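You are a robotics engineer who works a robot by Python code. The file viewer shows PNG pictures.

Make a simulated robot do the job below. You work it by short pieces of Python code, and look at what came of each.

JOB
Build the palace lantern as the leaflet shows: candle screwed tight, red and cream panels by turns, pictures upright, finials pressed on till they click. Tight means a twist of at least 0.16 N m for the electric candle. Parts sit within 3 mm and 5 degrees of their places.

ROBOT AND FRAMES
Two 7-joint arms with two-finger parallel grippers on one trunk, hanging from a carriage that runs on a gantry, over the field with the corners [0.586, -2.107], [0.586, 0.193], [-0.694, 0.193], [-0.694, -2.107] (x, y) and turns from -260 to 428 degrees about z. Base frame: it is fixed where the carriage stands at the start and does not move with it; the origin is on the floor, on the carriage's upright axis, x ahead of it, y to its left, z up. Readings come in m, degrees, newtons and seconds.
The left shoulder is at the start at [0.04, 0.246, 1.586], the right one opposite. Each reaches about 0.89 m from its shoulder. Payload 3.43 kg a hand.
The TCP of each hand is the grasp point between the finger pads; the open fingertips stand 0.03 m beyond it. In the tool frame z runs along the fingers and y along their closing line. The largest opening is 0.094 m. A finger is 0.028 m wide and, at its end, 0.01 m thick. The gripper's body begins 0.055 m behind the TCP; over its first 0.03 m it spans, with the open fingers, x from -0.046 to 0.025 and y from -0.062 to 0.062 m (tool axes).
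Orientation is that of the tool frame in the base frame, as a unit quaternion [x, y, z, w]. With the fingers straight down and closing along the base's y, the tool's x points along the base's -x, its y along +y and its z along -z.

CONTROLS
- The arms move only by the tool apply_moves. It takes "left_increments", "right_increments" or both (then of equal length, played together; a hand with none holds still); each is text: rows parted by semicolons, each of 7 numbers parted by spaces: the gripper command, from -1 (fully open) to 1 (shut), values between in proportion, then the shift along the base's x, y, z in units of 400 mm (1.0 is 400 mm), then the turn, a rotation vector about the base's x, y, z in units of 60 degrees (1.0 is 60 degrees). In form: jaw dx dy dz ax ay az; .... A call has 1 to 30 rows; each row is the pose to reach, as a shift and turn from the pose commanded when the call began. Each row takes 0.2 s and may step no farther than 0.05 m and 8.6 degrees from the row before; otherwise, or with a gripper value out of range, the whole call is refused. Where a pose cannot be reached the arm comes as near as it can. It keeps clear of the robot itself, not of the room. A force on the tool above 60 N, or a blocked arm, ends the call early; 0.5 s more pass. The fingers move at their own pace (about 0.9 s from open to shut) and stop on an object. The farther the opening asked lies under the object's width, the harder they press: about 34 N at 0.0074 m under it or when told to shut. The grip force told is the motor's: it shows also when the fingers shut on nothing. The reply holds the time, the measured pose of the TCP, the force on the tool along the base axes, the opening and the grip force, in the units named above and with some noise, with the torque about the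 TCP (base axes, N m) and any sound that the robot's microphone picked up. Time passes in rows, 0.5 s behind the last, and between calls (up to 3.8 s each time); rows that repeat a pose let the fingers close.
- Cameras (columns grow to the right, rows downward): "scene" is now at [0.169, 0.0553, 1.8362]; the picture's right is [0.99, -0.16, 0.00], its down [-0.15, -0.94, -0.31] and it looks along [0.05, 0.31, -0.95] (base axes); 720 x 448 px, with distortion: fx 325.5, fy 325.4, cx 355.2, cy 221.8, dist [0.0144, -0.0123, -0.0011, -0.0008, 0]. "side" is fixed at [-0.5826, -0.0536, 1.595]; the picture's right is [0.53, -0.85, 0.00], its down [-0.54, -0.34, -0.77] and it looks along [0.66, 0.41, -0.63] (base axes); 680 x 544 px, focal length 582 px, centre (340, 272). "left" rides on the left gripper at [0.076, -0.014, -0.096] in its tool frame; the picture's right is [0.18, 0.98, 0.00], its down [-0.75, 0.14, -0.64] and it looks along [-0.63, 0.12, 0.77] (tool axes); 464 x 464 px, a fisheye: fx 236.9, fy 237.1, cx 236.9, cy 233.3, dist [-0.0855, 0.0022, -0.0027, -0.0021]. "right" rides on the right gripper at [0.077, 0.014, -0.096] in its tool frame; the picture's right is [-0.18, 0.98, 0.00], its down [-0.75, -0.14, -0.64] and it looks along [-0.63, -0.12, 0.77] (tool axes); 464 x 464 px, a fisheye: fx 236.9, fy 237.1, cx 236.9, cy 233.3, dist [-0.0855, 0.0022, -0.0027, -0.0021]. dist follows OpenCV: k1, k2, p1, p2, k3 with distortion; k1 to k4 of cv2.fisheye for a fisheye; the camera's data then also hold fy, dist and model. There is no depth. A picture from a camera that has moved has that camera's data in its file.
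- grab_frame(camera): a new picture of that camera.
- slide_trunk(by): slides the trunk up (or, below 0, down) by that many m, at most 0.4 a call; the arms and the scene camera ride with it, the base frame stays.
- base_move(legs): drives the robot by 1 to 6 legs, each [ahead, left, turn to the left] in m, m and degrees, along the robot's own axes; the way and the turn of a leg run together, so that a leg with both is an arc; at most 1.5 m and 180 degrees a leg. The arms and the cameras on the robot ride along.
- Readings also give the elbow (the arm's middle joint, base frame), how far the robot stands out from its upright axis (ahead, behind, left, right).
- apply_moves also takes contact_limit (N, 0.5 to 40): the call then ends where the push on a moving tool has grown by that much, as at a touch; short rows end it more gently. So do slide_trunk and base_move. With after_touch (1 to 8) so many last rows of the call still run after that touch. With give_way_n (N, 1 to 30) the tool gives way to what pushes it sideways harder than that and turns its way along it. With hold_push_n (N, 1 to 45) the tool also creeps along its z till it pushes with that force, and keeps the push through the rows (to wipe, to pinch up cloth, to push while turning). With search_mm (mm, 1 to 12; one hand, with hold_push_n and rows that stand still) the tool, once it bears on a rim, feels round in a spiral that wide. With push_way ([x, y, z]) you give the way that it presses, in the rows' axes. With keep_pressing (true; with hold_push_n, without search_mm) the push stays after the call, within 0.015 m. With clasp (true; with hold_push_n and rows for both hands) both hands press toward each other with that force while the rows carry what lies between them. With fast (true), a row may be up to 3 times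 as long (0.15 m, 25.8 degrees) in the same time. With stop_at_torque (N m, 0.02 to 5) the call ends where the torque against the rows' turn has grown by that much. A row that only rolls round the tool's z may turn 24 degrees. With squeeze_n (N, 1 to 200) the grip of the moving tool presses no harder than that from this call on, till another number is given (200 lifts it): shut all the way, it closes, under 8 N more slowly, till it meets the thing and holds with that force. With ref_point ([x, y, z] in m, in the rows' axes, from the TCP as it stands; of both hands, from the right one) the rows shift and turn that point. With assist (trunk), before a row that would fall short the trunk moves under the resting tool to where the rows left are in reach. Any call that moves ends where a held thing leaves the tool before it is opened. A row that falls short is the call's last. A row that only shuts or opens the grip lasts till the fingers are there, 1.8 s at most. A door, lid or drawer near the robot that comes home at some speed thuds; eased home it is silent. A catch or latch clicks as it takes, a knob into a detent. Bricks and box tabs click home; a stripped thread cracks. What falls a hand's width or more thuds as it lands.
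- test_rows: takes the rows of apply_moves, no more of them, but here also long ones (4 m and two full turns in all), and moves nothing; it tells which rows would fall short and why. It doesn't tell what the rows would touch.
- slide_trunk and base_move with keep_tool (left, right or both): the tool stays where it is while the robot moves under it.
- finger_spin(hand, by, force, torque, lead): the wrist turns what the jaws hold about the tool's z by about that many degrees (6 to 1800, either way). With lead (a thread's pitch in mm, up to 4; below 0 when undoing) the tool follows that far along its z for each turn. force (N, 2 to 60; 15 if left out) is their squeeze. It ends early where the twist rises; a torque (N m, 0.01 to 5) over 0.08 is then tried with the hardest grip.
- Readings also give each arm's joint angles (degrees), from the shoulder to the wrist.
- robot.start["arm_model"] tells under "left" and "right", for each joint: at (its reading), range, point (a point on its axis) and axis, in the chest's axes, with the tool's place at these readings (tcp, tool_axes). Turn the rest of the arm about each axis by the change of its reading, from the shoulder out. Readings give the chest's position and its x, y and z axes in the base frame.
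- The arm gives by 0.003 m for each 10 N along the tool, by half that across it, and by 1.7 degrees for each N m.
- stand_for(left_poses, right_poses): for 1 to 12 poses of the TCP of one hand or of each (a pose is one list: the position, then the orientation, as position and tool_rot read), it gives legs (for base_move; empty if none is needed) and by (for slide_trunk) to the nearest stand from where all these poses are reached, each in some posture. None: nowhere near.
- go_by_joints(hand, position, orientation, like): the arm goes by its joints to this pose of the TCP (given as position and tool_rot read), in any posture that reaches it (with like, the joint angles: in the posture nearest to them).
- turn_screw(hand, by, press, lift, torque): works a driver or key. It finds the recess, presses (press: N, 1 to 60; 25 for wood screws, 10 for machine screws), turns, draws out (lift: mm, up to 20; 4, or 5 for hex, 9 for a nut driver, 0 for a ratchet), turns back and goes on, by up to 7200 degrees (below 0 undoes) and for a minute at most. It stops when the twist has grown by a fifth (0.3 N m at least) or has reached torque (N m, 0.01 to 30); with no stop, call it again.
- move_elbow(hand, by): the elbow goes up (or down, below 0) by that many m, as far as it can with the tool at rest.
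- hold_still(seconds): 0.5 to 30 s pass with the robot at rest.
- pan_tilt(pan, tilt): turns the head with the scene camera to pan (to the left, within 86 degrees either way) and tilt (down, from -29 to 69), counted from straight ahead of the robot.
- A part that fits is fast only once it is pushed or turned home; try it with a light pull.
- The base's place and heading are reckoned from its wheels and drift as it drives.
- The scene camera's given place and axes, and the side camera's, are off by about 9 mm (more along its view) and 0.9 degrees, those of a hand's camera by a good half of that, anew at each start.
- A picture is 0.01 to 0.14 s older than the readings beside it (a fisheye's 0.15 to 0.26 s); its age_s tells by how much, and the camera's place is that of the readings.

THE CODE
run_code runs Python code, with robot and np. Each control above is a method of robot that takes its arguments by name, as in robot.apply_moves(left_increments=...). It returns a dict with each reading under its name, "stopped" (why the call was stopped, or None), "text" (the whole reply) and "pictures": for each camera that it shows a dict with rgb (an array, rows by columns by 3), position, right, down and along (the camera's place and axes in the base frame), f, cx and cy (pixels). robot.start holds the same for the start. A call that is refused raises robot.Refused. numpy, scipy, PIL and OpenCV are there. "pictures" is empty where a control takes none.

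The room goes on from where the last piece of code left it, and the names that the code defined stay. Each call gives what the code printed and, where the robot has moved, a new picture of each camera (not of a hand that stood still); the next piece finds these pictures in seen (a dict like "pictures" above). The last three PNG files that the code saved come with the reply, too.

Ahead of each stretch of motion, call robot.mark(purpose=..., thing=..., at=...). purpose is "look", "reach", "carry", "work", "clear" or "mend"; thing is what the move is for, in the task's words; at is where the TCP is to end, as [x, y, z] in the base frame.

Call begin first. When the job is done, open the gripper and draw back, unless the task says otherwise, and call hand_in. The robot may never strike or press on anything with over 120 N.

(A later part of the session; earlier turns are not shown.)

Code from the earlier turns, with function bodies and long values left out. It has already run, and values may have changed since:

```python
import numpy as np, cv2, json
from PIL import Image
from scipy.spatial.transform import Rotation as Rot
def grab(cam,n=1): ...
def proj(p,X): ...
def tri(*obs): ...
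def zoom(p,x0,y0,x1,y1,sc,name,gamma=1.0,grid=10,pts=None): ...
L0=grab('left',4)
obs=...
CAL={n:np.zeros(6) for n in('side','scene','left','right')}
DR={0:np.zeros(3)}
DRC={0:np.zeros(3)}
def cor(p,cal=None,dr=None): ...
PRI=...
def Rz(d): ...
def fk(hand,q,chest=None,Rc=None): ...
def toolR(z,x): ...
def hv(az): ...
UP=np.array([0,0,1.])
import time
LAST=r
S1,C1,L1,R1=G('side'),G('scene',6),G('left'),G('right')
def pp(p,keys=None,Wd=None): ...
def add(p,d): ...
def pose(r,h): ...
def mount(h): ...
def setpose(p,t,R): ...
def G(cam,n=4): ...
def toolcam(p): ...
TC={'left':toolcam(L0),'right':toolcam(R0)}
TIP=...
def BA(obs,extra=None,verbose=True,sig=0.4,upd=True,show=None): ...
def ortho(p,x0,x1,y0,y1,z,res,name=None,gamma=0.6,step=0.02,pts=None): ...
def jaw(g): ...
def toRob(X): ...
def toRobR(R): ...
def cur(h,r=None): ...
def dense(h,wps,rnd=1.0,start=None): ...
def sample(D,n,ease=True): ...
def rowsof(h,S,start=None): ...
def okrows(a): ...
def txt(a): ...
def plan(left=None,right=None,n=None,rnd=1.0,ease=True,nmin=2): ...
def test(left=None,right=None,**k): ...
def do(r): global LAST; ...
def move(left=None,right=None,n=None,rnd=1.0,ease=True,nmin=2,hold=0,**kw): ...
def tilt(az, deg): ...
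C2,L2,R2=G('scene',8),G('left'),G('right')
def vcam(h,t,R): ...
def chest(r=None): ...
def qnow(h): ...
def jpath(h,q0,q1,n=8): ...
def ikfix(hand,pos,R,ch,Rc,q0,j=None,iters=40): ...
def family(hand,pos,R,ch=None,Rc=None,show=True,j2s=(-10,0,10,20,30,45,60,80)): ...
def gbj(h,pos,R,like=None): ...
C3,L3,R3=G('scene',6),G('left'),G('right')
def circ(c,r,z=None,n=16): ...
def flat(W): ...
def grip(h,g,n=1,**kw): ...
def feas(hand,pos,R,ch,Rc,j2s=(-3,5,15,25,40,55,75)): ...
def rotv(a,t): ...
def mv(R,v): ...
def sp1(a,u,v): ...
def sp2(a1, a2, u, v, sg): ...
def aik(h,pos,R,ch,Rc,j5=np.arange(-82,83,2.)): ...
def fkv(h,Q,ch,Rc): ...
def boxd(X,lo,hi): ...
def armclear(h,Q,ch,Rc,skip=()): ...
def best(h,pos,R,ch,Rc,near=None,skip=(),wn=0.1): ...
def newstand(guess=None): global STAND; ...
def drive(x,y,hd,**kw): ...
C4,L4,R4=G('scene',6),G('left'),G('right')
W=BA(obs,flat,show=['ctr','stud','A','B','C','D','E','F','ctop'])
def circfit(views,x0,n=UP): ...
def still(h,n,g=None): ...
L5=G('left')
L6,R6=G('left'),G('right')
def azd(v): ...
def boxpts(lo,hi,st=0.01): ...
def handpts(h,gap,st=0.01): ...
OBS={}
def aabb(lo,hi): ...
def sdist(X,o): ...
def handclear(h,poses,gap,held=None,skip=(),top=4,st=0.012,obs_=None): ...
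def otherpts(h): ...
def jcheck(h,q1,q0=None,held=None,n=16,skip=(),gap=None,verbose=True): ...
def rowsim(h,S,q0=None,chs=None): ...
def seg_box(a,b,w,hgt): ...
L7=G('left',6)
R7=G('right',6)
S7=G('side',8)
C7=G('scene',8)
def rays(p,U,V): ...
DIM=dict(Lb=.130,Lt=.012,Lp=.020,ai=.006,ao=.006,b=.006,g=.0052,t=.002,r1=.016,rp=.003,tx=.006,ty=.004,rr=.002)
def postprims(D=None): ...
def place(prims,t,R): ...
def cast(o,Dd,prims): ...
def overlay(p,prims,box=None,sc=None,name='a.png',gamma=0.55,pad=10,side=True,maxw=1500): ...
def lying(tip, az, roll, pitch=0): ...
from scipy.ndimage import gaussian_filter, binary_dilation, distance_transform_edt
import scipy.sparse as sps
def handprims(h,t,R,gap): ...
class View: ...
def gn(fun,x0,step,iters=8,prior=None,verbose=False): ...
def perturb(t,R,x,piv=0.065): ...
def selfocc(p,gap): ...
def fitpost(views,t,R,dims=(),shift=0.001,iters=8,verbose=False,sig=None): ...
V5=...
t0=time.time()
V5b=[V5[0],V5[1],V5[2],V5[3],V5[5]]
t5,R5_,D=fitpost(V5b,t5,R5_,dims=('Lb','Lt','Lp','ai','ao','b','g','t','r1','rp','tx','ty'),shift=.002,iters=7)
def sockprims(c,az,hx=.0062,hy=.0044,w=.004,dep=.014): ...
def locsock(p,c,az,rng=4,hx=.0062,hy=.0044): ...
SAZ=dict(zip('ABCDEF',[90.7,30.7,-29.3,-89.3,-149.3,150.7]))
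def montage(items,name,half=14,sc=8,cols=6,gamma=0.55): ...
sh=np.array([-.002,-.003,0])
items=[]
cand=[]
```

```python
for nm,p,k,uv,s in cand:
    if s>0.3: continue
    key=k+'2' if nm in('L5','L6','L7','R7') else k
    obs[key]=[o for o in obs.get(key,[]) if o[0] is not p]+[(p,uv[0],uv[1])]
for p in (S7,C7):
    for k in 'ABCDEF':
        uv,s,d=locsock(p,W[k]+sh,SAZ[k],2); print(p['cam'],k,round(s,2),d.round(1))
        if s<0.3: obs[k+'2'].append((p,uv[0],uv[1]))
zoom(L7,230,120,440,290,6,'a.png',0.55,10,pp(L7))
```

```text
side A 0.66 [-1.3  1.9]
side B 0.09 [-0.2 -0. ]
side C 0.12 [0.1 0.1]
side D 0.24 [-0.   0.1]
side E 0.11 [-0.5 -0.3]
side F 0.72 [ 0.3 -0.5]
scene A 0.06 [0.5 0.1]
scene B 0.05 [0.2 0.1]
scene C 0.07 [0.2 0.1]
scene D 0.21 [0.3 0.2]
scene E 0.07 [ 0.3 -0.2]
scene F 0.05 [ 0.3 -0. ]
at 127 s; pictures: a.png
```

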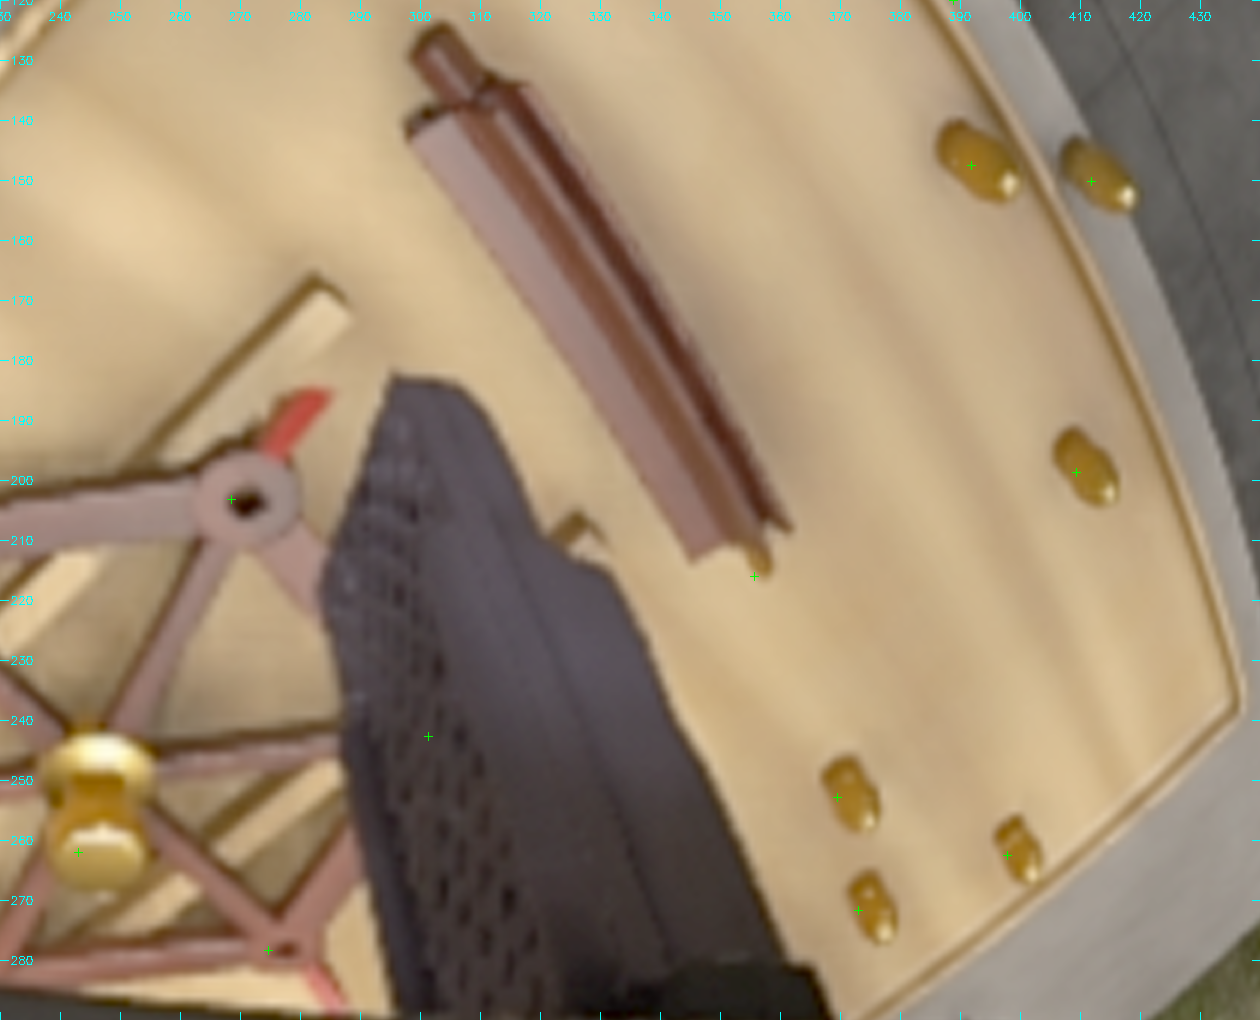

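```python
pg=grab('left'); Rg=np.stack([pg['right'],pg['down'],pg['along']],1); Rm=np.stack([L7['right'],L7['down'],L7['along']],1)
print((pg['position']-L7['position'])*1000,np.degrees(Rot.from_matrix(Rm.T@Rg).as_rotvec()))
tf,Rf,_,_=fk('left',qnow('left'),np.array(LAST['chest position']),np.array(LAST['chest axes']).T); tr,Rr=pose(LAST,'left'); print((tf-tr)*1000,np.degrees(Rot.from_matrix(Rr.T@Rf).as_rotvec()))
add(L7,{'cr1':(271,203.3),'cr6':(277.3,278),'fin1':(393,147),'fin2':(413.2,149),'f6':(411,197.7),'f3':(371.8,252.2),'f4':(375.3,271.2),'f5':(399.8,261.5)})
def hexcon(W,g,extra=()):
    r=[]; z=np.array([W[k][2] for k in g]); r+=list((z-z.mean())/0.0002); P=np.array([W[k] for k in g]); c=P.mean(0)
    zc=((P[:,0]-c[0])+1j*(P[:,1]-c[1]))*np.exp(1j*np.arange(6)*np.pi/3); d=zc-zc.mean(); r+=list(d.real/0.0002)+list(d.imag/0.0002)
    for k in extra: r+=list((W[k][:2]-c[:2])/0.0003)
    return r,abs(zc.mean()),z.mean()
def flat(W):
    a,ra,za=hexcon(W,list('ABCDEF'),('ctr','stud')); b,rb,zb=hexcon(W,['cr1','cr3','cr6','cr5','cr4','cr2']); c,rc,zc=hexcon(W,[k+'2' for k in 'ABCDEF'])
    return a+b+c+[(ra-rb)/.0001,(ra-rc)/.0001,(za-zc)/.0001]
def BA(obs,extra=None,verbose=True,sig=0.35,show=None,pvs=(4e-4,1.5e-3)):
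    names=[k for k in obs if len(obs[k])>1]; cams=list(CAL); st=[k for k in DR if k!=0]
    X0=np.array([W[k] if k in W else tri(*[(cor(p),u,v) for p,u,v in obs[k]])[0] for k in names]); views={}
    for i,k in enumerate(names):
        for p,u,v in obs[k]: views.setdefault(id(p),[p,[],[]]); views[id(p)][1].append(i); views[id(p)][2].append((u,v))
    V=list(views.values()); n1=24+3*len(st); n2=n1+6*len(V)
    x=np.concatenate([CAL[c] for c in cams]+[DR[k] for k in st]+[np.zeros(6*len(V)),X0.ravel()]); N=len(x)
    def un(x):
        cal={c:x[6*i:6*i+6] for i,c in enumerate(cams)}; dr={0:np.zeros(3)}; dr.update({k:x[24+3*i:27+3*i] for i,k in enumerate(st)})
        return cal,dr,x[n1:n2].reshape(-1,6),x[n2:].reshape(-1,3)
    blocks=[]; ps=np.full(N,np.inf); ps[:24]=np.concatenate([PRI[c] for c in cams]); ps[24:n1]=np.tile([.01,.01,.015],len(st))
    for j,(p,ii,uv) in enumerate(V):
        def f(x,p=p,ii=ii,uv=np.array(uv),j=j):
            cal,dr,pv,X=un(x); return ((proj(cor(p,{p['cam']:cal[p['cam']]+pv[j]},dr),X[ii])-uv)/sig).ravel()
        ci=cams.index(p['cam']); idx=list(range(6*ci,6*ci+6))+list(range(n1+6*j,n1+6*j+6))+[n2+3*i+a for i in ii for a in range(3)]
        if p['stand']: idx+=[24+3*st.index(p['stand'])+a for a in range(3)]
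        blocks.append((f,idx)); s={'side':(1e-5,1e-5),'scene':(1e-3,3e-3)}.get(p['cam'],pvs); ps[n1+6*j:n1+6*j+6]=[s[0]]*3+[s[1]]*3
    for h in TIP:
        blocks.append((lambda x,h=h:((proj(cor(TC[h],*un(x)[:2]),[a for a,b in TIP[h]])-np.array([b for a,b in TIP[h]]))/1.2).ravel(),list(range(6*cams.index(h),6*cams.index(h)+6))))
    if extra: blocks.append((lambda x:np.ravel(extra(dict(zip(names,un(x)[3])))),list(range(n2,N))))
    for it in range(6):
        H=np.diag(1/ps**2); g=x/ps**2
        for f,idx in blocks:
            r=f(x); J=np.zeros((len(r),len(idx)))
            for a,i in enumerate(idx): y=x.copy(); y[i]+=1e-6; J[:,a]=(f(y)-r)/1e-6
            w=1/np.sqrt(1+(r/2)**2); H[np.ix_(idx,idx)]+=J.T@(J*w[:,None]); g[idx]+=J.T@(w*r)
        dx=-np.linalg.solve(H+1e-3*np.eye(N),g); x=x+dx
        if np.abs(dx).max()<2e-5: break
    cal,dr,pv,X=un(x); CAL.update({c:cal[c].copy() for c in cal}); DR.update({k:dr[k].copy() for k in dr}); Wn=dict(W); Wn.update(zip(names,X)); sd=np.sqrt(np.diag(np.linalg.inv(H)))
    for j,(p,ii,uv) in enumerate(V): p['pv']=pv[j].copy()
    if verbose:
        for i,c in enumerate(cams): print(c,(cal[c][:3]*1000).round(2),np.degrees(cal[c][3:]).round(3),'sd',(sd[6*i:6*i+3]*1000).round(2))
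        for k in st[-3:]: print('drift',k,(dr[k][:2]*1000).round(2),np.degrees(dr[k][2]).round(3))
        gl={id(v):k for k,v in globals().items() if isinstance(v,dict) and 'rgb' in v and len(k)>1}
        for j,(p,ii,uv) in enumerate(V):
            if p['cam'] in('left','right'): print(' ',gl.get(id(p)),len(ii),'rms %.2f'%(np.sqrt(np.mean(blocks[j][0](x)**2))*sig),(pv[j][:3]*1000).round(2),np.degrees(pv[j][3:]).round(2))
        for k in (show or []): print(k,Wn[k])
    return Wn
t0=time.time(); W=BA(obs,flat,show=['A','A2','B2','C2','D2','E2','F2','fin1','fin2']); print(time.time()-t0, hexcon(W,[k+'2' for k in 'ABCDEF'])[1:])
```

```text
[ 0.3687  0.7621 -1.0261] [0.0492 0.0198 0.0496]
[0.4757 0.2922 0.0253] [ 0.0821 -0.0867  0.1133]
side [-0.89  5.15  5.43] [0.309 0.091 0.318] sd [2.19 1.97 1.79]
scene [ 4.29 11.64  8.02] [-0.862  0.167 -0.756] sd [2.94 2.6  1.41]
left [-5.98  0.19  9.36] [-0.313 -0.221  0.237] sd [0.37 0.46 0.59]
right [ -1.42   0.36 -11.5 ] [-0.022  0.221  0.139] sd [0.45 0.53 0.73]
drift 1 [ 0.2  -1.36] 0.004
drift 2 [-0.94 -1.03] -0.319
  R0 7 rms 0.18 [0.1  0.06 0.  ] [-0.01  0.    0.04]
  L0 17 rms 0.26 [ 0.   -0.31  0.31] [ 0.02 -0.   -0.03]
  pr 17 rms 0.22 [ 0.02 -0.38  0.6 ] [-0.01 -0.03  0.04]
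  R4 6 rms 0.16 [-0.22 -0.1  -0.04] [ 0.02  0.01 -0.08]
  R3 8 rms 0.15 [-0.25 -0.05 -0.22] [ 0.04 -0.01 -0.01]
  R2 11 rms 0.22 [ 0.2   0.56 -0.42] [-0.08 -0.01  0.05]
  L4 4 rms 0.15 [ 0.29 -0.06  0.15] [ 0.    0.07 -0.03]
  pl 11 rms 0.16 [ 0.43  0.06 -0.11] [ 0.01  0.08 -0.03]
  L7 11 rms 0.21 [-0.22 -0.3  -0.33] [ 0.06 -0.14  0.12]
  L2 7 rms 0.19 [-0.11  0.04 -0.54] [-0.01  0.02 -0.05]
  L3 4 rms 0.16 [-0.21  0.25  0.08] [-0.05 -0.03  0.02]
  L5 3 rms 0.14 [-0.34  0.19 -0.08] [-0.01 -0.03 -0.03]
  R7 5 rms 0.12 [-0.13 -0.19 -0.11] [ 0.05  0.01 -0.05]
  L6 4 rms 0.13 [0.28 0.07 0.39] [-0.02  0.05  0.03]
A [0.4274 0.3507 0.8965]
A2 [0.4257 0.3486 0.8966]
B2 [0.4995 0.3063 0.8966]
C2 [0.4999 0.221  0.8967]
D2 [0.4262 0.1781 0.8966]
E2 [0.3523 0.2206 0.8966]
F2 [0.352  0.3057 0.8965]
fin1 [0.0665 0.1282 0.8732]
fin2 [0.0326 0.0945 0.8687]
1.3361241817474365 (np.float64(0.08520352406602913), np.float64(0.8965939199060236))
at 127 s; pictures: none, as the robot has not moved
```

```python
_cor0=cor
def cor(p,cal=None,dr=None):
    if cal is None and 'pv' in p and p['cam']!='side': return _cor0(p,{p['cam']:CAL[p['cam']]+p['pv']},dr)
    return _cor0(p,cal,dr)
for h in TC: TC[h].pop('pv',None)
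t5,R5_,_=fitpost([V5[0],V5[1],V5[2],V5[3]],t5,R5_,shift=.0005,iters=4); print(t5,R5_[:,0],R5_[:,2])
def panprims(names=None): return [('box',o[0],o[1],o[2]) for k,o in OBS.items() if k[:3] in('cre','red')]
def rollof(R):
    R0=toolR(R[:,2],UP); return np.degrees(np.arctan2(R[:,0]@R0[:,1],R[:,0]@R0[:,0]))
print(rollof(R5_))
PO={5:(t5,R5_)}
for roll in(-141,141,180):
    t,R=lying([-0.2835,0.287,0.866],81.5,roll); t,R,_=fitpost([(S7,{})],t,R,iters=6,sig=[.003]*3+[.02,.02,.2]); print(roll,rollof(R),t)
    if roll==-141: PO[4]=(t,R)
overlay(S7,place(postprims(),*PO[4]),name='a.png')
zoom(C7,175,140,275,225,13,'b.png',0.6,5)
```

```text
cost 10054 rms 0.0332 dx [-0.87  1.69  1.17] [ 0.37  0.12 -0.18] sd [0.09 0.06 0.08] [0.02 0.01 0.05] shifts [-1.5  0.8 -1.   0.8 -0.6  0.3 -2.1  2.2]
[0.163  0.213  0.8713] [-0.1065 -0.6231 -0.7749] [-0.9847  0.174  -0.0046]
-140.79623516091732
cost 7208 rms 0.0598 dx [-1.28 -0.64 -0.45] [ -0.02  -0.24 -21.19] sd [0.08 0.05 0.07] [0.03 0.06 0.21] shifts []
-141 -162.19392587518269 [-0.2626  0.435   0.8663]
cost 4729 rms 0.0513 dx [ 2.78 -0.4  -3.02] [ -2.02   0.96 -13.27] sd [0.05 0.07 0.07] [0.06 0.03 0.15] shifts []
141 127.74272531114502 [-0.2639  0.4377  0.8665]
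cost 6606 rms 0.0554 dx [-0.03 -0.77 -1.35] [-0.01  0.2   0.95] sd [0.06 0.03 0.06] [0.03 0.05 0.17] shifts []
180 -179.0465313655682 [-0.262   0.4358  0.8663]
at 127 s; pictures: a.png, b.png
```

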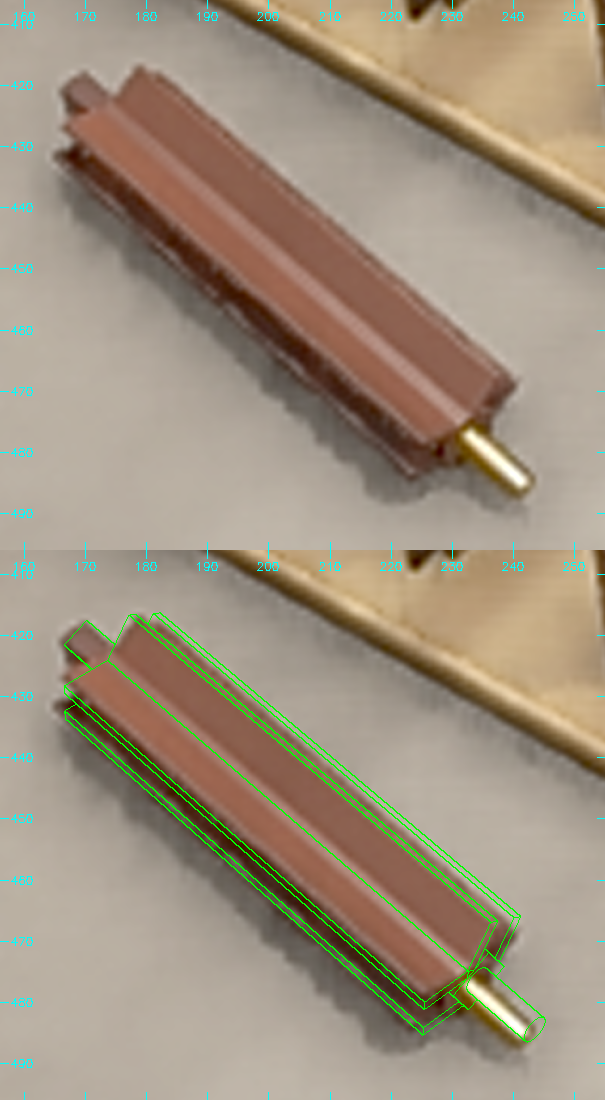

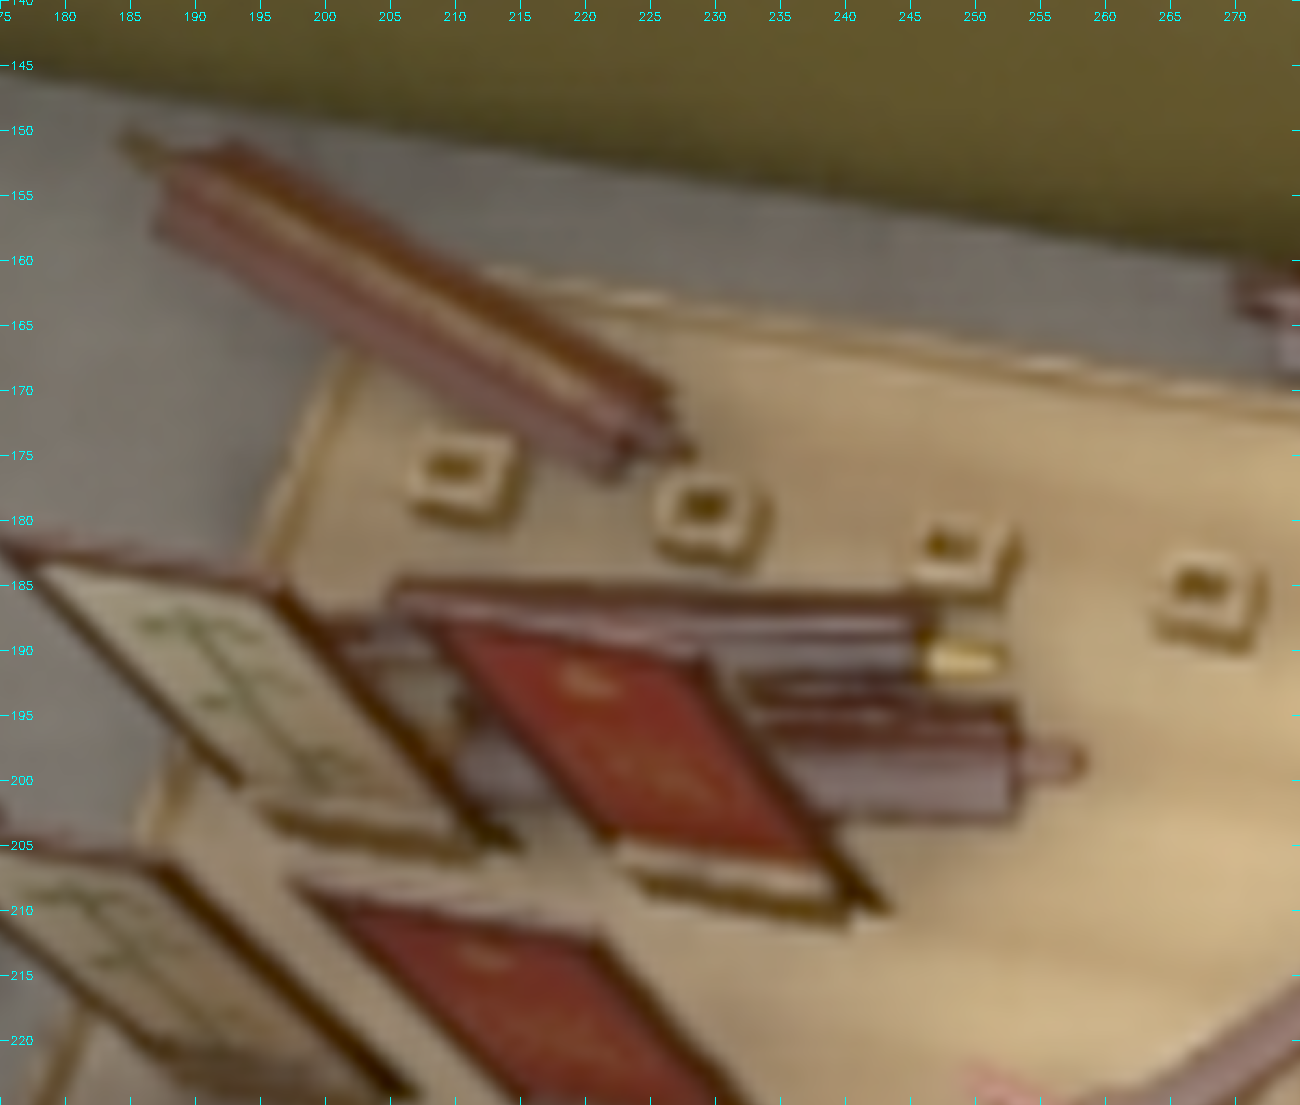

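```python
def grid(ims,name,cols):
    H=max(i.shape[0] for i in ims); Wd=max(i.shape[1] for i in ims); T=[np.pad(i,((0,H-i.shape[0]),(0,Wd-i.shape[1]),(0,0))) for i in ims]
    while len(T)%cols: T.append(T[0]*0)
    Image.fromarray(np.concatenate([np.concatenate(T[i:i+cols],1) for i in range(0,len(T),cols)],0)).save(name)
DIM.update(ai=.005)
ims=[]
for roll in(180,141):
    t,R=lying([-0.2835,0.287,0.865],81.5,roll); t,R,_=fitpost([(S7,{}),(C7,dict(occ=panprims())),(C1,dict(occ=panprims()))],t,R,shift=.001,iters=7,sig=[.003]*3+[.02,.02,.05]); print(roll,rollof(R),t,R[:,2])
    ims.append(overlay(S7,place(postprims(),t,R),name=None,sc=8,side=False,box=(155,408,250,495))); PO[4,roll]=(t,R)
grid(ims,'a.png',2)
t6,R6_=lying([-0.168,0.478,0.870],8.5,141); t3,R3_=lying([-0.036,0.525,0.870],188,141)
print(R6_[:,0],R3_[:,0])
pr=place(postprims(),t6,R6_)+place(postprims(),t3,R3_)
overlay(C7,pr,name='b.png',sc=14,pad=6); overlay(S7,pr,name='c.png',sc=9,pad=6)
```

```text
cost 6559 rms 0.0450 dx [ 0.71 -1.26 -3.23] [0.02 0.26 8.12] sd [0.09 0.07 0.16] [0.03 0.06 0.2 ] shifts [ 1.6 -0.3 -1.3 -1.8 -2.3  2.3]
180 -171.88110873419092 [-0.2622  0.4377  0.8646] [-0.1478 -0.989  -0.0045]
cost 4581 rms 0.0381 dx [ 2.73 -1.9  -4.64] [-1.21  1.36 -4.83] sd [0.08 0.1  0.13] [0.05 0.04 0.19] shifts [ 1.7  0.4 -0.9 -1.4 -2.9  2.7]
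141 136.16890004507232 [-0.264   0.4394  0.8661] [-0.1476 -0.9885 -0.0317]
[-0.093   0.6224 -0.7771] [ 0.0876 -0.6232 -0.7771]
at 127 s; pictures: a.png, b.png, c.png
```

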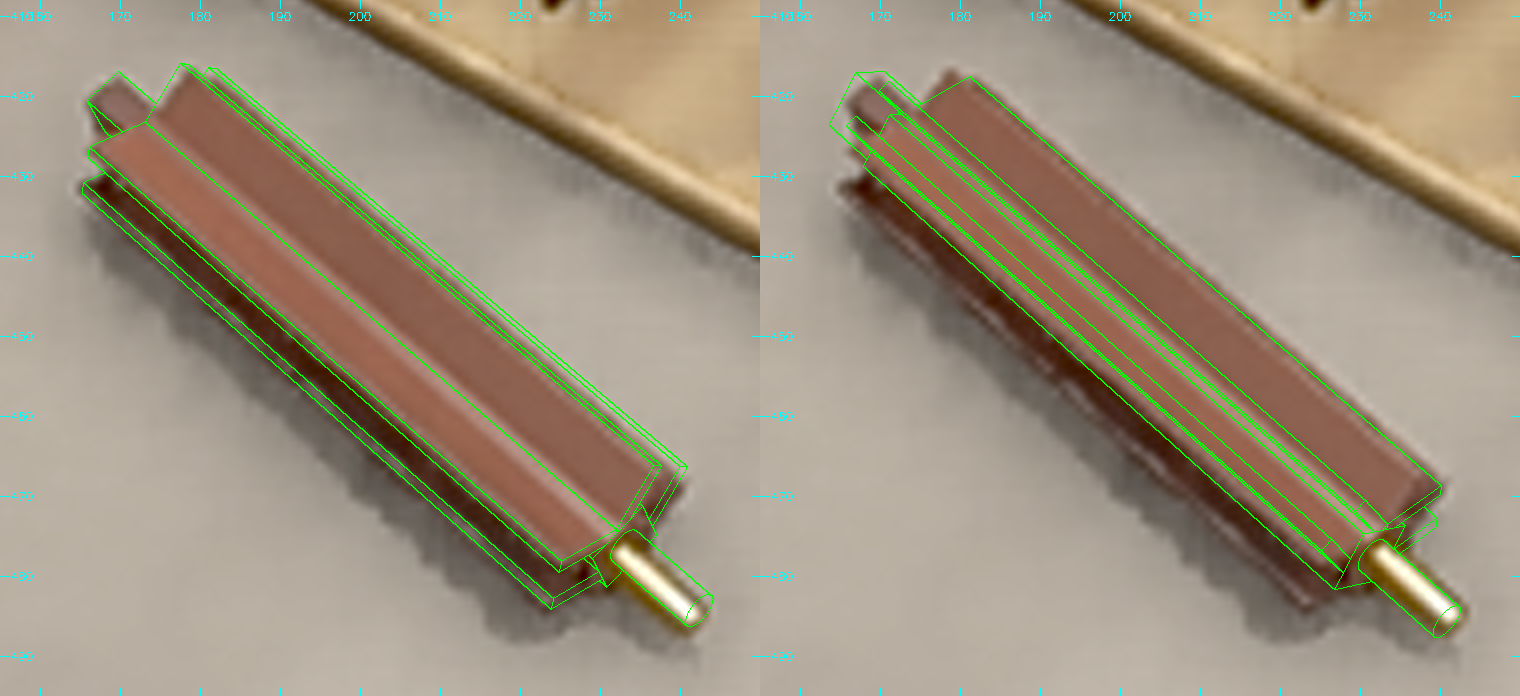

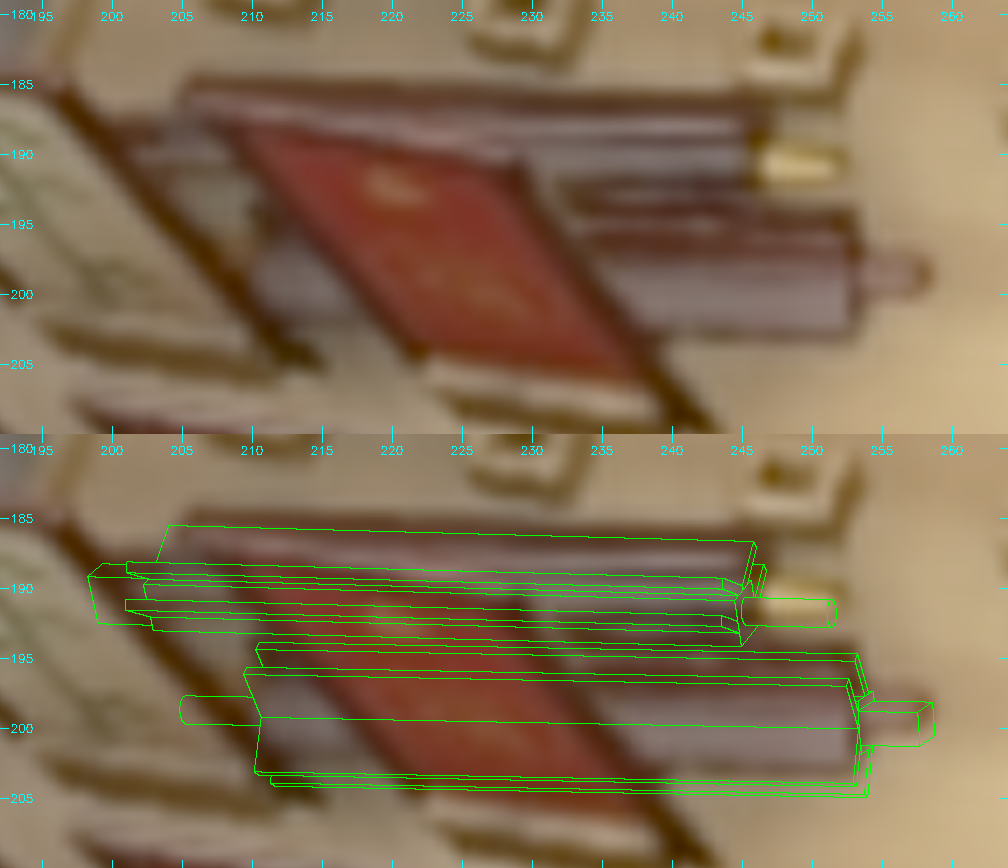

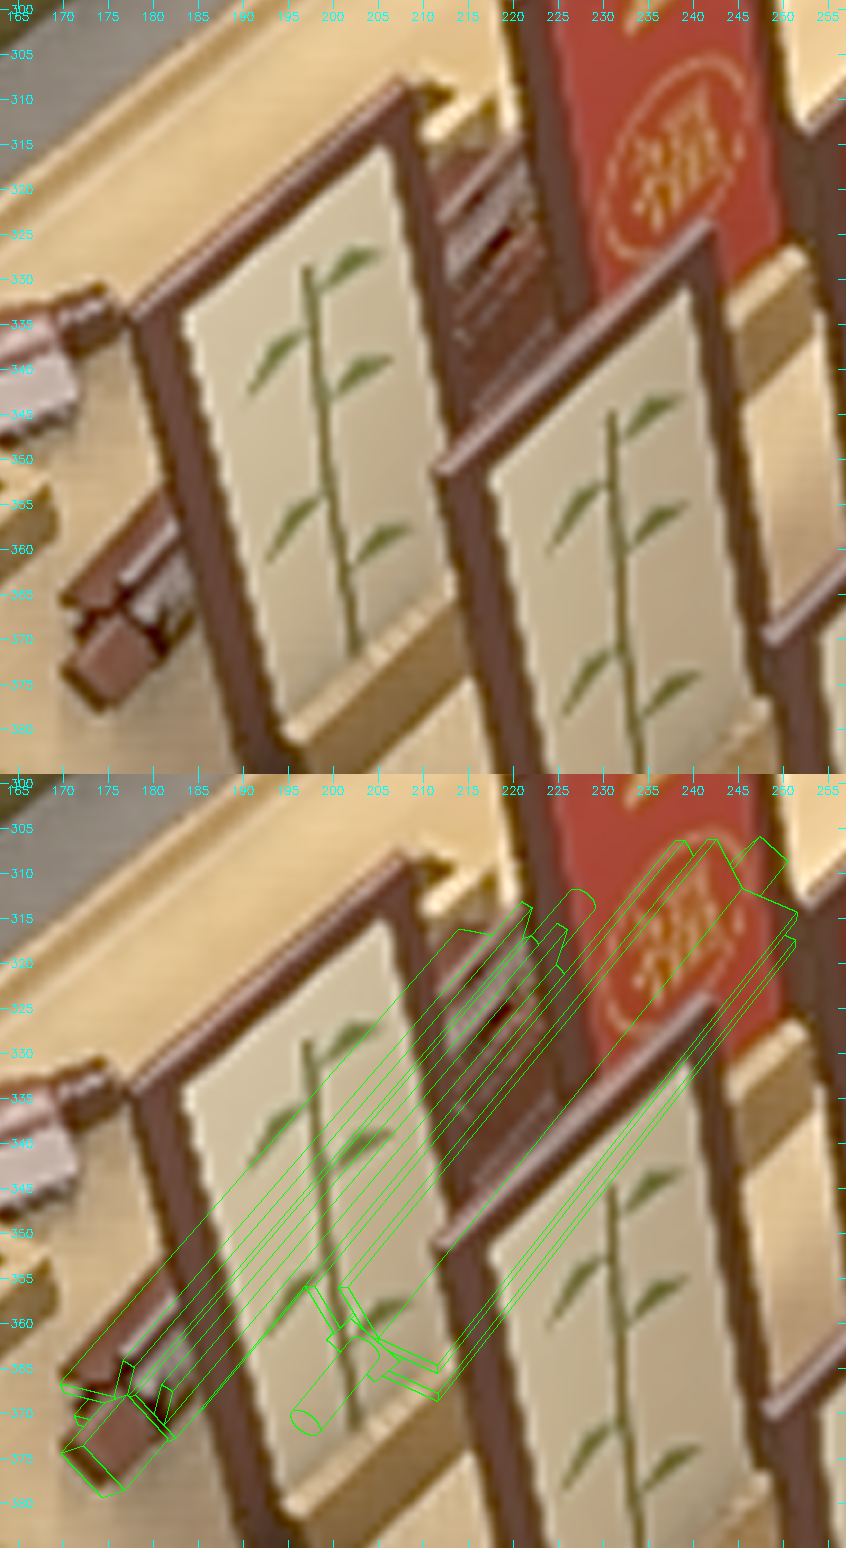

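```python
PO[4]=PO[4,180]; PO[6]=(t6,R6_); PO[3]=(t3,R3_); DIM.update(ai=.006)
ZS=0.8966
SK={k:W[k+'2'].copy() for k in 'ABCDEF'}; CT=np.mean(list(SK.values()),0); SAZ={k:azd(SK[k]-CT) for k in SK}; print(CT,SAZ)
OBS['table']=aabb([-.49,.07,0],[.97,.7,.858]); OBS['tray']=aabb([-.222,.11,.8],[.24,.61,.862])
for i in range(6): OBS['hold%d'%i]=aabb([.1333-.0612*i-.0125,.548-.0105,.86],[.1333-.0612*i+.0125,.548+.0105,.879])
def postgrasp(azp,e,r,s,lat=0,flip=False):
    # tool pose in the post's frame. azp: side of the post the tool comes from; e: angle between tool and post axis (from pin end);
    # r: radial place of the fingertips' lowest corner; s: height on the post of the fingertips' middle
    d=hv(azp); er=np.radians(e); z=-UP*np.cos(er)-d*np.sin(er); x=d*np.cos(er)-UP*np.sin(er); R=toolR(z,-x if flip else x)
    tipc=d*(r+.014*abs(np.cos(er)))+UP*s+np.cross(UP,d)*lat
    return tipc-z*0.03,R
def comp(A,B): return A[0]+A[1]@B[0],A[1]@B[1]
def inv(A): return -A[1].T@A[0],A[1].T
def seat(k,dz=0): return SK[k]+UP*dz,Rz(SAZ[k])
def postpts(st=.012):
    return np.concatenate([boxpts(-hf,hf,st)@Rb.T+c for k,c,Rb,hf in postprims()[:7]])
for e in(45,55,65,75):
    g=postgrasp(120,e,.0045,.108); tp,Rp=comp(PO[5],g)
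    print(e,tp,best('left',tp,Rp,*chest(),qnow('left'),('lantern',))); print('    ',handclear('left',[(tp,Rp)],.025))
    for k in 'FA':
        tq,Rq=comp(seat(k,.01),g); print('   ',k,best('left',tq,Rq,*chest(),None,('lantern',)),handclear('left',[comp(seat(k),g)],.025,top=2))
```

```text
[0.4259 0.2634 0.8966] {'A': np.float64(90.1355469236412), 'B': np.float64(30.24732933413011), 'C': np.float64(-29.787465475662188), 'D': np.float64(-89.78569161101255), 'E': np.float64(-149.8517209613225), 'F': np.float64(150.2264925109717)}
45 [0.0334 0.223  0.904 ] (array([-24.7408,  39.9049,   0.7721,  73.8132, -58.    ,  13.5775, 137.4681]), np.float64(25.0), (np.float64(0.057), np.float64(0.229), 26))
     [(('tip', 'tray'), (0.005, 0)), (('tip', 'table'), (0.009, 0)), (('tip', 'rail1'), (0.017, 0)), (('finger', 'tray'), (0.019, 0))]
    F (array([  49.0881,   25.8127, -110.1885,  107.8904,    0.    ,  -92.7511,  120.25  ]), np.float64(22.248912024947685), (np.float64(0.121), np.float64(0.079), 22)) [(('finger', 'flame'), (0.0513, 0)), (('tip', 'flame'), (0.0518, 0))]
    A (array([ -4.4507,  14.1173, -22.8076, 102.3896, -30.    , -42.7199,  15.6651]), np.float64(25.0), (np.float64(0.162), np.float64(0.117), 37)) [(('finger', 'flame'), (0.0493, 0)), (('tip', 'flame'), (0.0509, 0))]
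55 [0.0372 0.2218 0.9055] (array([-30.3342,  30.8225,  12.578 ,  83.8745, -58.    ,  -4.5637, 136.4699]), np.float64(25.0), (np.float64(0.079), np.float64(0.201), 26))
     [(('tip', 'tray'), (0.005, 0)), (('tip', 'table'), (0.009, 0)), (('tip', 'rail1'), (0.0176, 0)), (('finger', 'tray'), (0.0216, 0))]
    F (array([  56.9666,   17.7489, -124.6713,  104.171 ,    0.    ,  -98.877 ,  133.4316]), np.float64(16.122962905556633), (np.float64(0.1), np.float64(0.06), 16)) [(('finger', 'flame'), (0.0485, 0)), (('tip', 'flame'), (0.052, 0))]
    A (array([ -9.9195,  10.7522, -17.4934, 100.4643, -28.    , -29.7857,   6.3293]), np.float64(25.0), (np.float64(0.192), np.float64(0.103), 34)) [(('finger', 'flame'), (0.0465, 0)), (('tip', 'flame'), (0.0508, 0))]
65 [0.0417 0.2209 0.9059] (array([-31.8988,  18.4663,  22.1644,  91.6125, -58.    , -22.8315, 130.6097]), np.float64(25.0), (np.float64(0.098), np.float64(0.155), 26))
     [(('tip', 'tray'), (0.005, 0)), (('tip', 'table'), (0.009, 0)), (('tip', 'rail1'), (0.0181, 0)), (('finger', 'tray'), (0.0237, 0))]
    F (array([  59.2499,   10.0165, -133.9297,   98.8307,    0.    , -105.563 ,  142.0689]), np.float64(9.436973012081864), (np.float64(0.101), np.float64(0.052), 9)) [(('finger', 'flame'), (0.0461, 0)), (('tip', 'flame'), (0.0516, 0))]
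    A (array([-11.587 ,  11.4128, -17.2255,  96.437 , -26.    , -14.5998,   3.2686]), np.float64(25.0), (np.float64(0.185), np.float64(0.106), 34)) [(('finger', 'flame'), (0.0441, 0)), (('tip', 'flame'), (0.0501, 0))]
75 [0.0465 0.2202 0.9055] (array([-34.2723,  11.6549,  22.1383,  98.6319, -48.    , -34.7441, 124.592 ]), np.float64(25.0), (np.float64(0.116), np.float64(0.126), 32))
     [(('tip', 'tray'), (0.005, 0)), (('tip', 'table'), (0.009, 0)), (('tip', 'rail1'), (0.0177, 0)), (('finger', 'tray'), (0.0251, 0))]
    F (array([  58.5147,    3.4939, -140.6549,   91.9783,    0.    , -111.8789,  147.7179]), np.float64(3.1211383031670863), (np.float64(0.113), np.float64(0.059), 3)) [(('cam', 'base'), (0.0368, 0)), (('finger', 'flame'), (0.0442, 0))]
    A (array([-11.7355,  10.7411, -16.5556,  90.2267, -26.    ,   0.6498,  -0.0811]), np.float64(25.0), (np.float64(0.157), np.float64(0.107), 34)) [(('cam', 'base'), (0.0382, 0)), (('finger', 'flame'), (0.0424, 0))]
at 127 s; pictures: none, as the robot has not moved
```

```python
opts={'4B':('B',180,45,-.002,.11),'4A':('A',180,45,-.002,.11),'3C':('C',-120,50,.0045,.11),'3B':('B',-120,50,.0045,.11),'3D':('D',-120,50,.0045,.11),'2F':('F',0,90,-.008,.06),'2E':('E',0,90,-.008,.06),'2D':('D',0,90,-.008,.06),
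'1E+':('E',30,90,-.004,.145),'1E-':('E',-30,90,-.004,.145),'1F+':('F',30,90,-.004,.145),'1F-':('F',-30,90,-.004,.145),'1D+':('D',30,90,-.004,.145),'1D-':('D',-30,90,-.004,.145)}
for st in [(0.318,-0.112,74),(0.2,-0.05,80),(0.35,-0.25,80)]:
    print(st)
    for n,(k,azp,e,r,s) in opts.items():
        o=[]
        for fl in(False,True):
            tq,Rq=comp(seat(k,.01),postgrasp(azp,e,r,s,flip=fl)); q,sc,inf=best('left',tq,Rq,np.array([st[0],st[1],1.5]),Rz(st[2]),np.array([-10,15,-20,95,-26,-30,0]),('lantern',)); o.append((round(sc),None if q is None else q.round().astype(int).tolist()))
        print('  ',n,o)
t1,R1_=lying([0.1535,0.6275,0.871],178,0); print(R1_)
```

```text
(0.318, -0.112, 74)
   4B [(25, [4, 16, -43, 104, -16, -49, 22]), (25, [65, 26, -115, 104, -4, -42, -93])]
   4A [(24, [46, 17, -102, 97, 32, -91, 82]), (24, [42, 13, -82, 93, -60, -91, -26])]
   3C [(25, [22, 30, -85, 112, 16, -46, 34]), (25, [47, 28, -113, 111, 22, -50, -124])]
   3B [(14, [48, 3, -106, 88, 10, -97, 106]), (14, [46, 4, -100, 88, -10, -97, -59])]
   3D [(25, [26, 36, -59, 102, -58, -4, 22]), (25, [71, 36, -122, 106, -14, 9, -135])]
   2F [(25, [44, 19, -99, 31, -32, 86, 9]), (21, [43, 23, -101, 38, -8, 83, -150])]
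   2E [(25, [-26, 14, -16, 85, -28, 32, -10]), (21, [-3, 35, -71, 84, 36, 30, -151])]
   2D [(-99, None), (-99, None)]
   1E+ [(-8, [-46, -11, -10, 105, -16, 25, -22]), (-8, [-46, -11, -10, 105, -16, 25, 158])]
   1E- [(25, [-14, 25, -13, 94, -58, 26, -3]), (25, [44, 49, -120, 96, 42, 32, -132])]
   1F+ [(25, [0, 28, -18, 82, -58, 31, 0]), (25, [49, 45, -121, 84, 46, 36, -118])]
   1F- [(11, [59, 14, -123, 35, 0, 104, 40]), (10, [58, 15, -122, 34, 6, 105, -134])]
   1D+ [(-99, None), (-99, None)]
   1D- [(-16, [2, 15, -96, 89, 82, 2, 16]), (-16, [2, 15, -96, 89, 82, 2, -164])]
(0.2, -0.05, 80)
   4B [(17, [37, 5, -87, 88, -8, -50, 56]), (16, [43, 5, -93, 88, -10, -49, -114])]
   4A [(-3, [42, -8, -101, 77, 16, -92, 92]), (-2, [43, -7, -97, 77, -4, -92, -72])]
   3C [(15, [34, 5, -102, 95, 18, -54, 46]), (15, [40, 4, -107, 95, 16, -55, -126])]
   3B [(-99, None), (-99, None)]
   3D [(25, [29, 13, -66, 91, -58, -15, 23]), (25, [59, 15, -107, 95, -26, 0, -134])]
   2F [(19, [42, 7, -105, 36, 0, 74, 39]), (19, [42, 6, -107, 36, 4, 74, -138])]
   2E [(19, [18, 16, -110, 71, 60, 11, 40]), (19, [18, 16, -110, 71, 60, 11, -140])]
   2D [(-99, None), (-99, None)]
   1E+ [(-16, [1, 8, -95, 83, 76, 4, 15]), (-16, [1, 8, -95, 83, 76, 4, -165])]
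   1E- [(25, [-11, 11, -26, 91, -54, 12, -8]), (25, [43, 29, -121, 94, 38, 19, -136])]
   1F+ [(25, [1, 11, -25, 81, -56, 16, -5]), (25, [50, 27, -121, 84, 40, 24, -123])]
   1F- [(-2, [53, -7, -121, 19, 4, 102, 50]), (-2, [53, -7, -121, 19, 4, 102, -130])]
   1D+ [(-99, None), (-99, None)]
   1D- [(-30, [1, -8, -102, 65, 82, 0, 18]), (-30, [1, -8, -102, 65, 82, 0, -162])]
(0.35, -0.25, 80)
   4B [(25, [28, 15, -46, 81, -34, -34, 37]), (25, [69, 22, -110, 83, -12, -18, -95])]
   4A [(25, [33, 11, -70, 79, 28, -69, 52]), (25, [51, 16, -86, 80, -22, -70, -67])]
   3C [(25, [7, 14, -37, 97, -26, -39, 20]), (25, [68, 25, -120, 98, 4, -30, -98])]
   3B [(16, [45, 5, -93, 75, 18, -77, 83]), (16, [50, 5, -95, 75, -4, -78, -75])]
   3D [(25, [53, 28, -79, 73, -58, 21, 16]), (25, [75, 27, -121, 79, -20, 34, -138])]
   2F [(-99, None), (-99, None)]
   2E [(25, [-3, 12, -11, 66, -44, 30, -11]), (21, [8, 31, -56, 71, 10, 37, -151])]
   2D [(-10, [50, -13, -147, 61, -12, -108, 159]), (-10, [48, -13, -141, 59, -30, -108, -7])]
   1E+ [(25, [-17, 16, -32, 97, 16, 14, 8]), (25, [12, 33, -81, 92, 58, 0, -147])]
   1E- [(25, [18, 30, -34, 66, -58, 41, 1]), (25, [53, 37, -122, 69, 50, 44, -105])]
   1F+ [(25, [40, 24, -54, 37, -58, 58, -2]), (25, [47, 26, -109, 40, 54, 58, -89])]
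   1F- [(-99, None), (-99, None)]
   1D+ [(-99, None), (-99, None)]
   1D- [(8, [23, 22, -102, 86, 74, -11, 32]), (8, [23, 22, -102, 86, 74, -11, -148])]
[[ 0.     -0.0349  0.9994]
 [ 0.     -0.9994 -0.0349]
 [ 1.      0.      0.    ]]
at 127 s; pictures: none, as the robot has not moved
```

```python
g=postgrasp(120,55,.006,.108); tp,Rp=comp(PO[5],g); pre=tp-Rp[:,2]*0.05
test([(pre,Rp,.024)])
def jbest(h,pos,R,held=None,skip=(),q0=None,wn=0.15,gap=None,minsc=12,top=1):
    q0=qnow(h) if q0 is None else q0; ch,Rc=chest(); Q=aik(h,pos,R,ch,Rc); env,body,mg=armclear(h,Q,ch,Rc,('lantern',))
    sc=np.minimum(np.minimum(np.minimum(env*500,body*500),mg),np.minimum((Q[:,1]+6)*1.5,22)); s2=sc-wn*np.abs(Q-q0).max(1)-0.03*np.abs(Q-q0).sum(1)
    i=np.argmax(s2); print('q',Q[i].round(),'score',round(sc[i],1)); jcheck(h,Q[i],q0,held,skip=skip,gap=gap); return Q[i]
q1=jbest('left',pre,Rp)
```

```text
rows 9 left hand would fall short: row 4, 5, 6, 7, 8, 9 (row 4: the arm would meet the robot's body; short by 0.011 m and 3.0 degrees; another posture of the arm reaches the last pose; with assist the robot looks for a place from which the rows are in reach)
q [-37.  33.  20.  91. -62.  -3. 140.] score 22.0
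dev 0.072 sink 0.025 env 0.091 body 0.059 [(('tip', 'rail1'), (0.0086, 10)), (('tip', 'tray'), (0.0135, 11)), (('tip', 'table'), (0.0175, 11)), (('tip', 'crown5'), (0.0221, 10))]
at 127 s; pictures: scene, side
```

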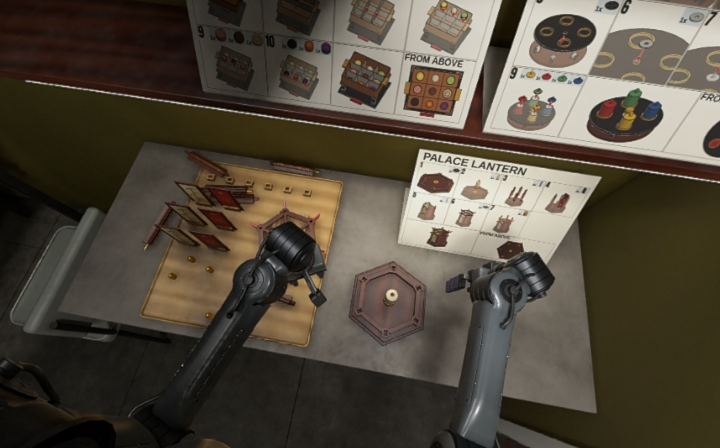

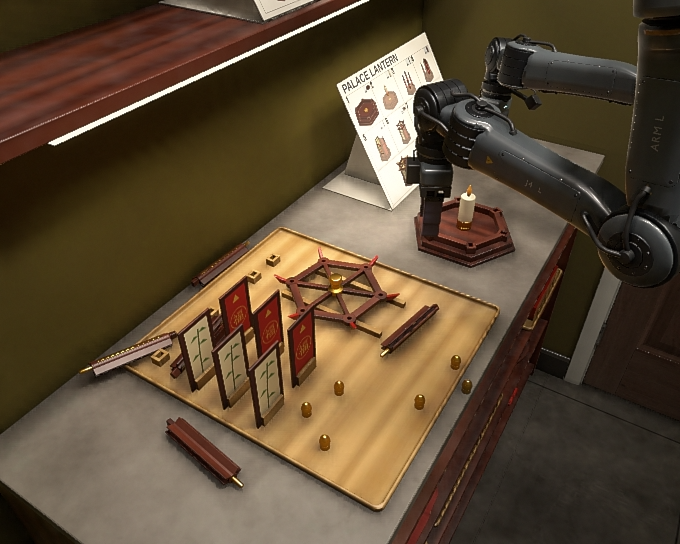

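```python
def setpost(n,T):
    t,R=T; OBS['post%s'%n]=(t+R@np.array([-.003,0,.065]),R,np.array([.0095,.0162,.065])); OBS['pin%s'%n]=(t+R@np.array([0,0,.068]),R,np.array([.004,.004,.081]))
def rmpost(n): OBS.pop('post%s'%n,None); OBS.pop('pin%s'%n,None)
PO[1]=(t1,R1_); PO[2]=lying([-0.272,0.628,0.882],-23,0,3)
for n in(1,2,3,4,5,6): setpost(n,PO[n])
pre=tp-Rp[:,2]*0.05+UP*0.04
q1=jbest('left',pre,Rp)
gbj('left',pre,Rp,q1)
L8=G('left',6); overlay(L8,place(postprims(),*PO[5]),name='a.png')
print(test([(tp-Rp[:,2]*0.02,Rp,.024),(tp,Rp,.024)]) is None)
```

```text
q [-42.  36.  23.  99. -62.  -2. 147.] score 22.0
dev 0.073 sink 0.036 env 0.117 body 0.059 [(('tip', 'post5'), (0.0206, 11)), (('tip', 'pin5'), (0.0328, 11)), (('tip', 'rail1'), (0.0348, 9)), (('tip', 'crtip5'), (0.0351, 9))]
t 129.5 stopped: None
  left [0.0049, 0.2106, 0.9857] [0.929, -0.133, 0.312, -0.147] F [0.4, -0.3, 0.0] T [0.01, 0.01, 0.0] gap 0.0496 grip 0.1 q [-41.7, 35.4, 22.9, 99.1, -62.6, -1.8, 146.7]
  right [0.6147, 0.3056, 0.9854] [-0.699, 0.707, 0.073, -0.073] F [0.5, -0.5, 0.1] T [-0.02, -0.02, 0.0] gap 0.094 grip 0.0 q [13.0, -9.9, -1.0, 76.9, 38.1, -93.7, -49.9]
  robot x, y, heading: [0.314, -0.1085, 74.2] | chest position: [0.3169, -0.1099, 1.5256]
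rows 2 every row is in reach
False
at 129 s; pictures: scene, left, side, a.png
```

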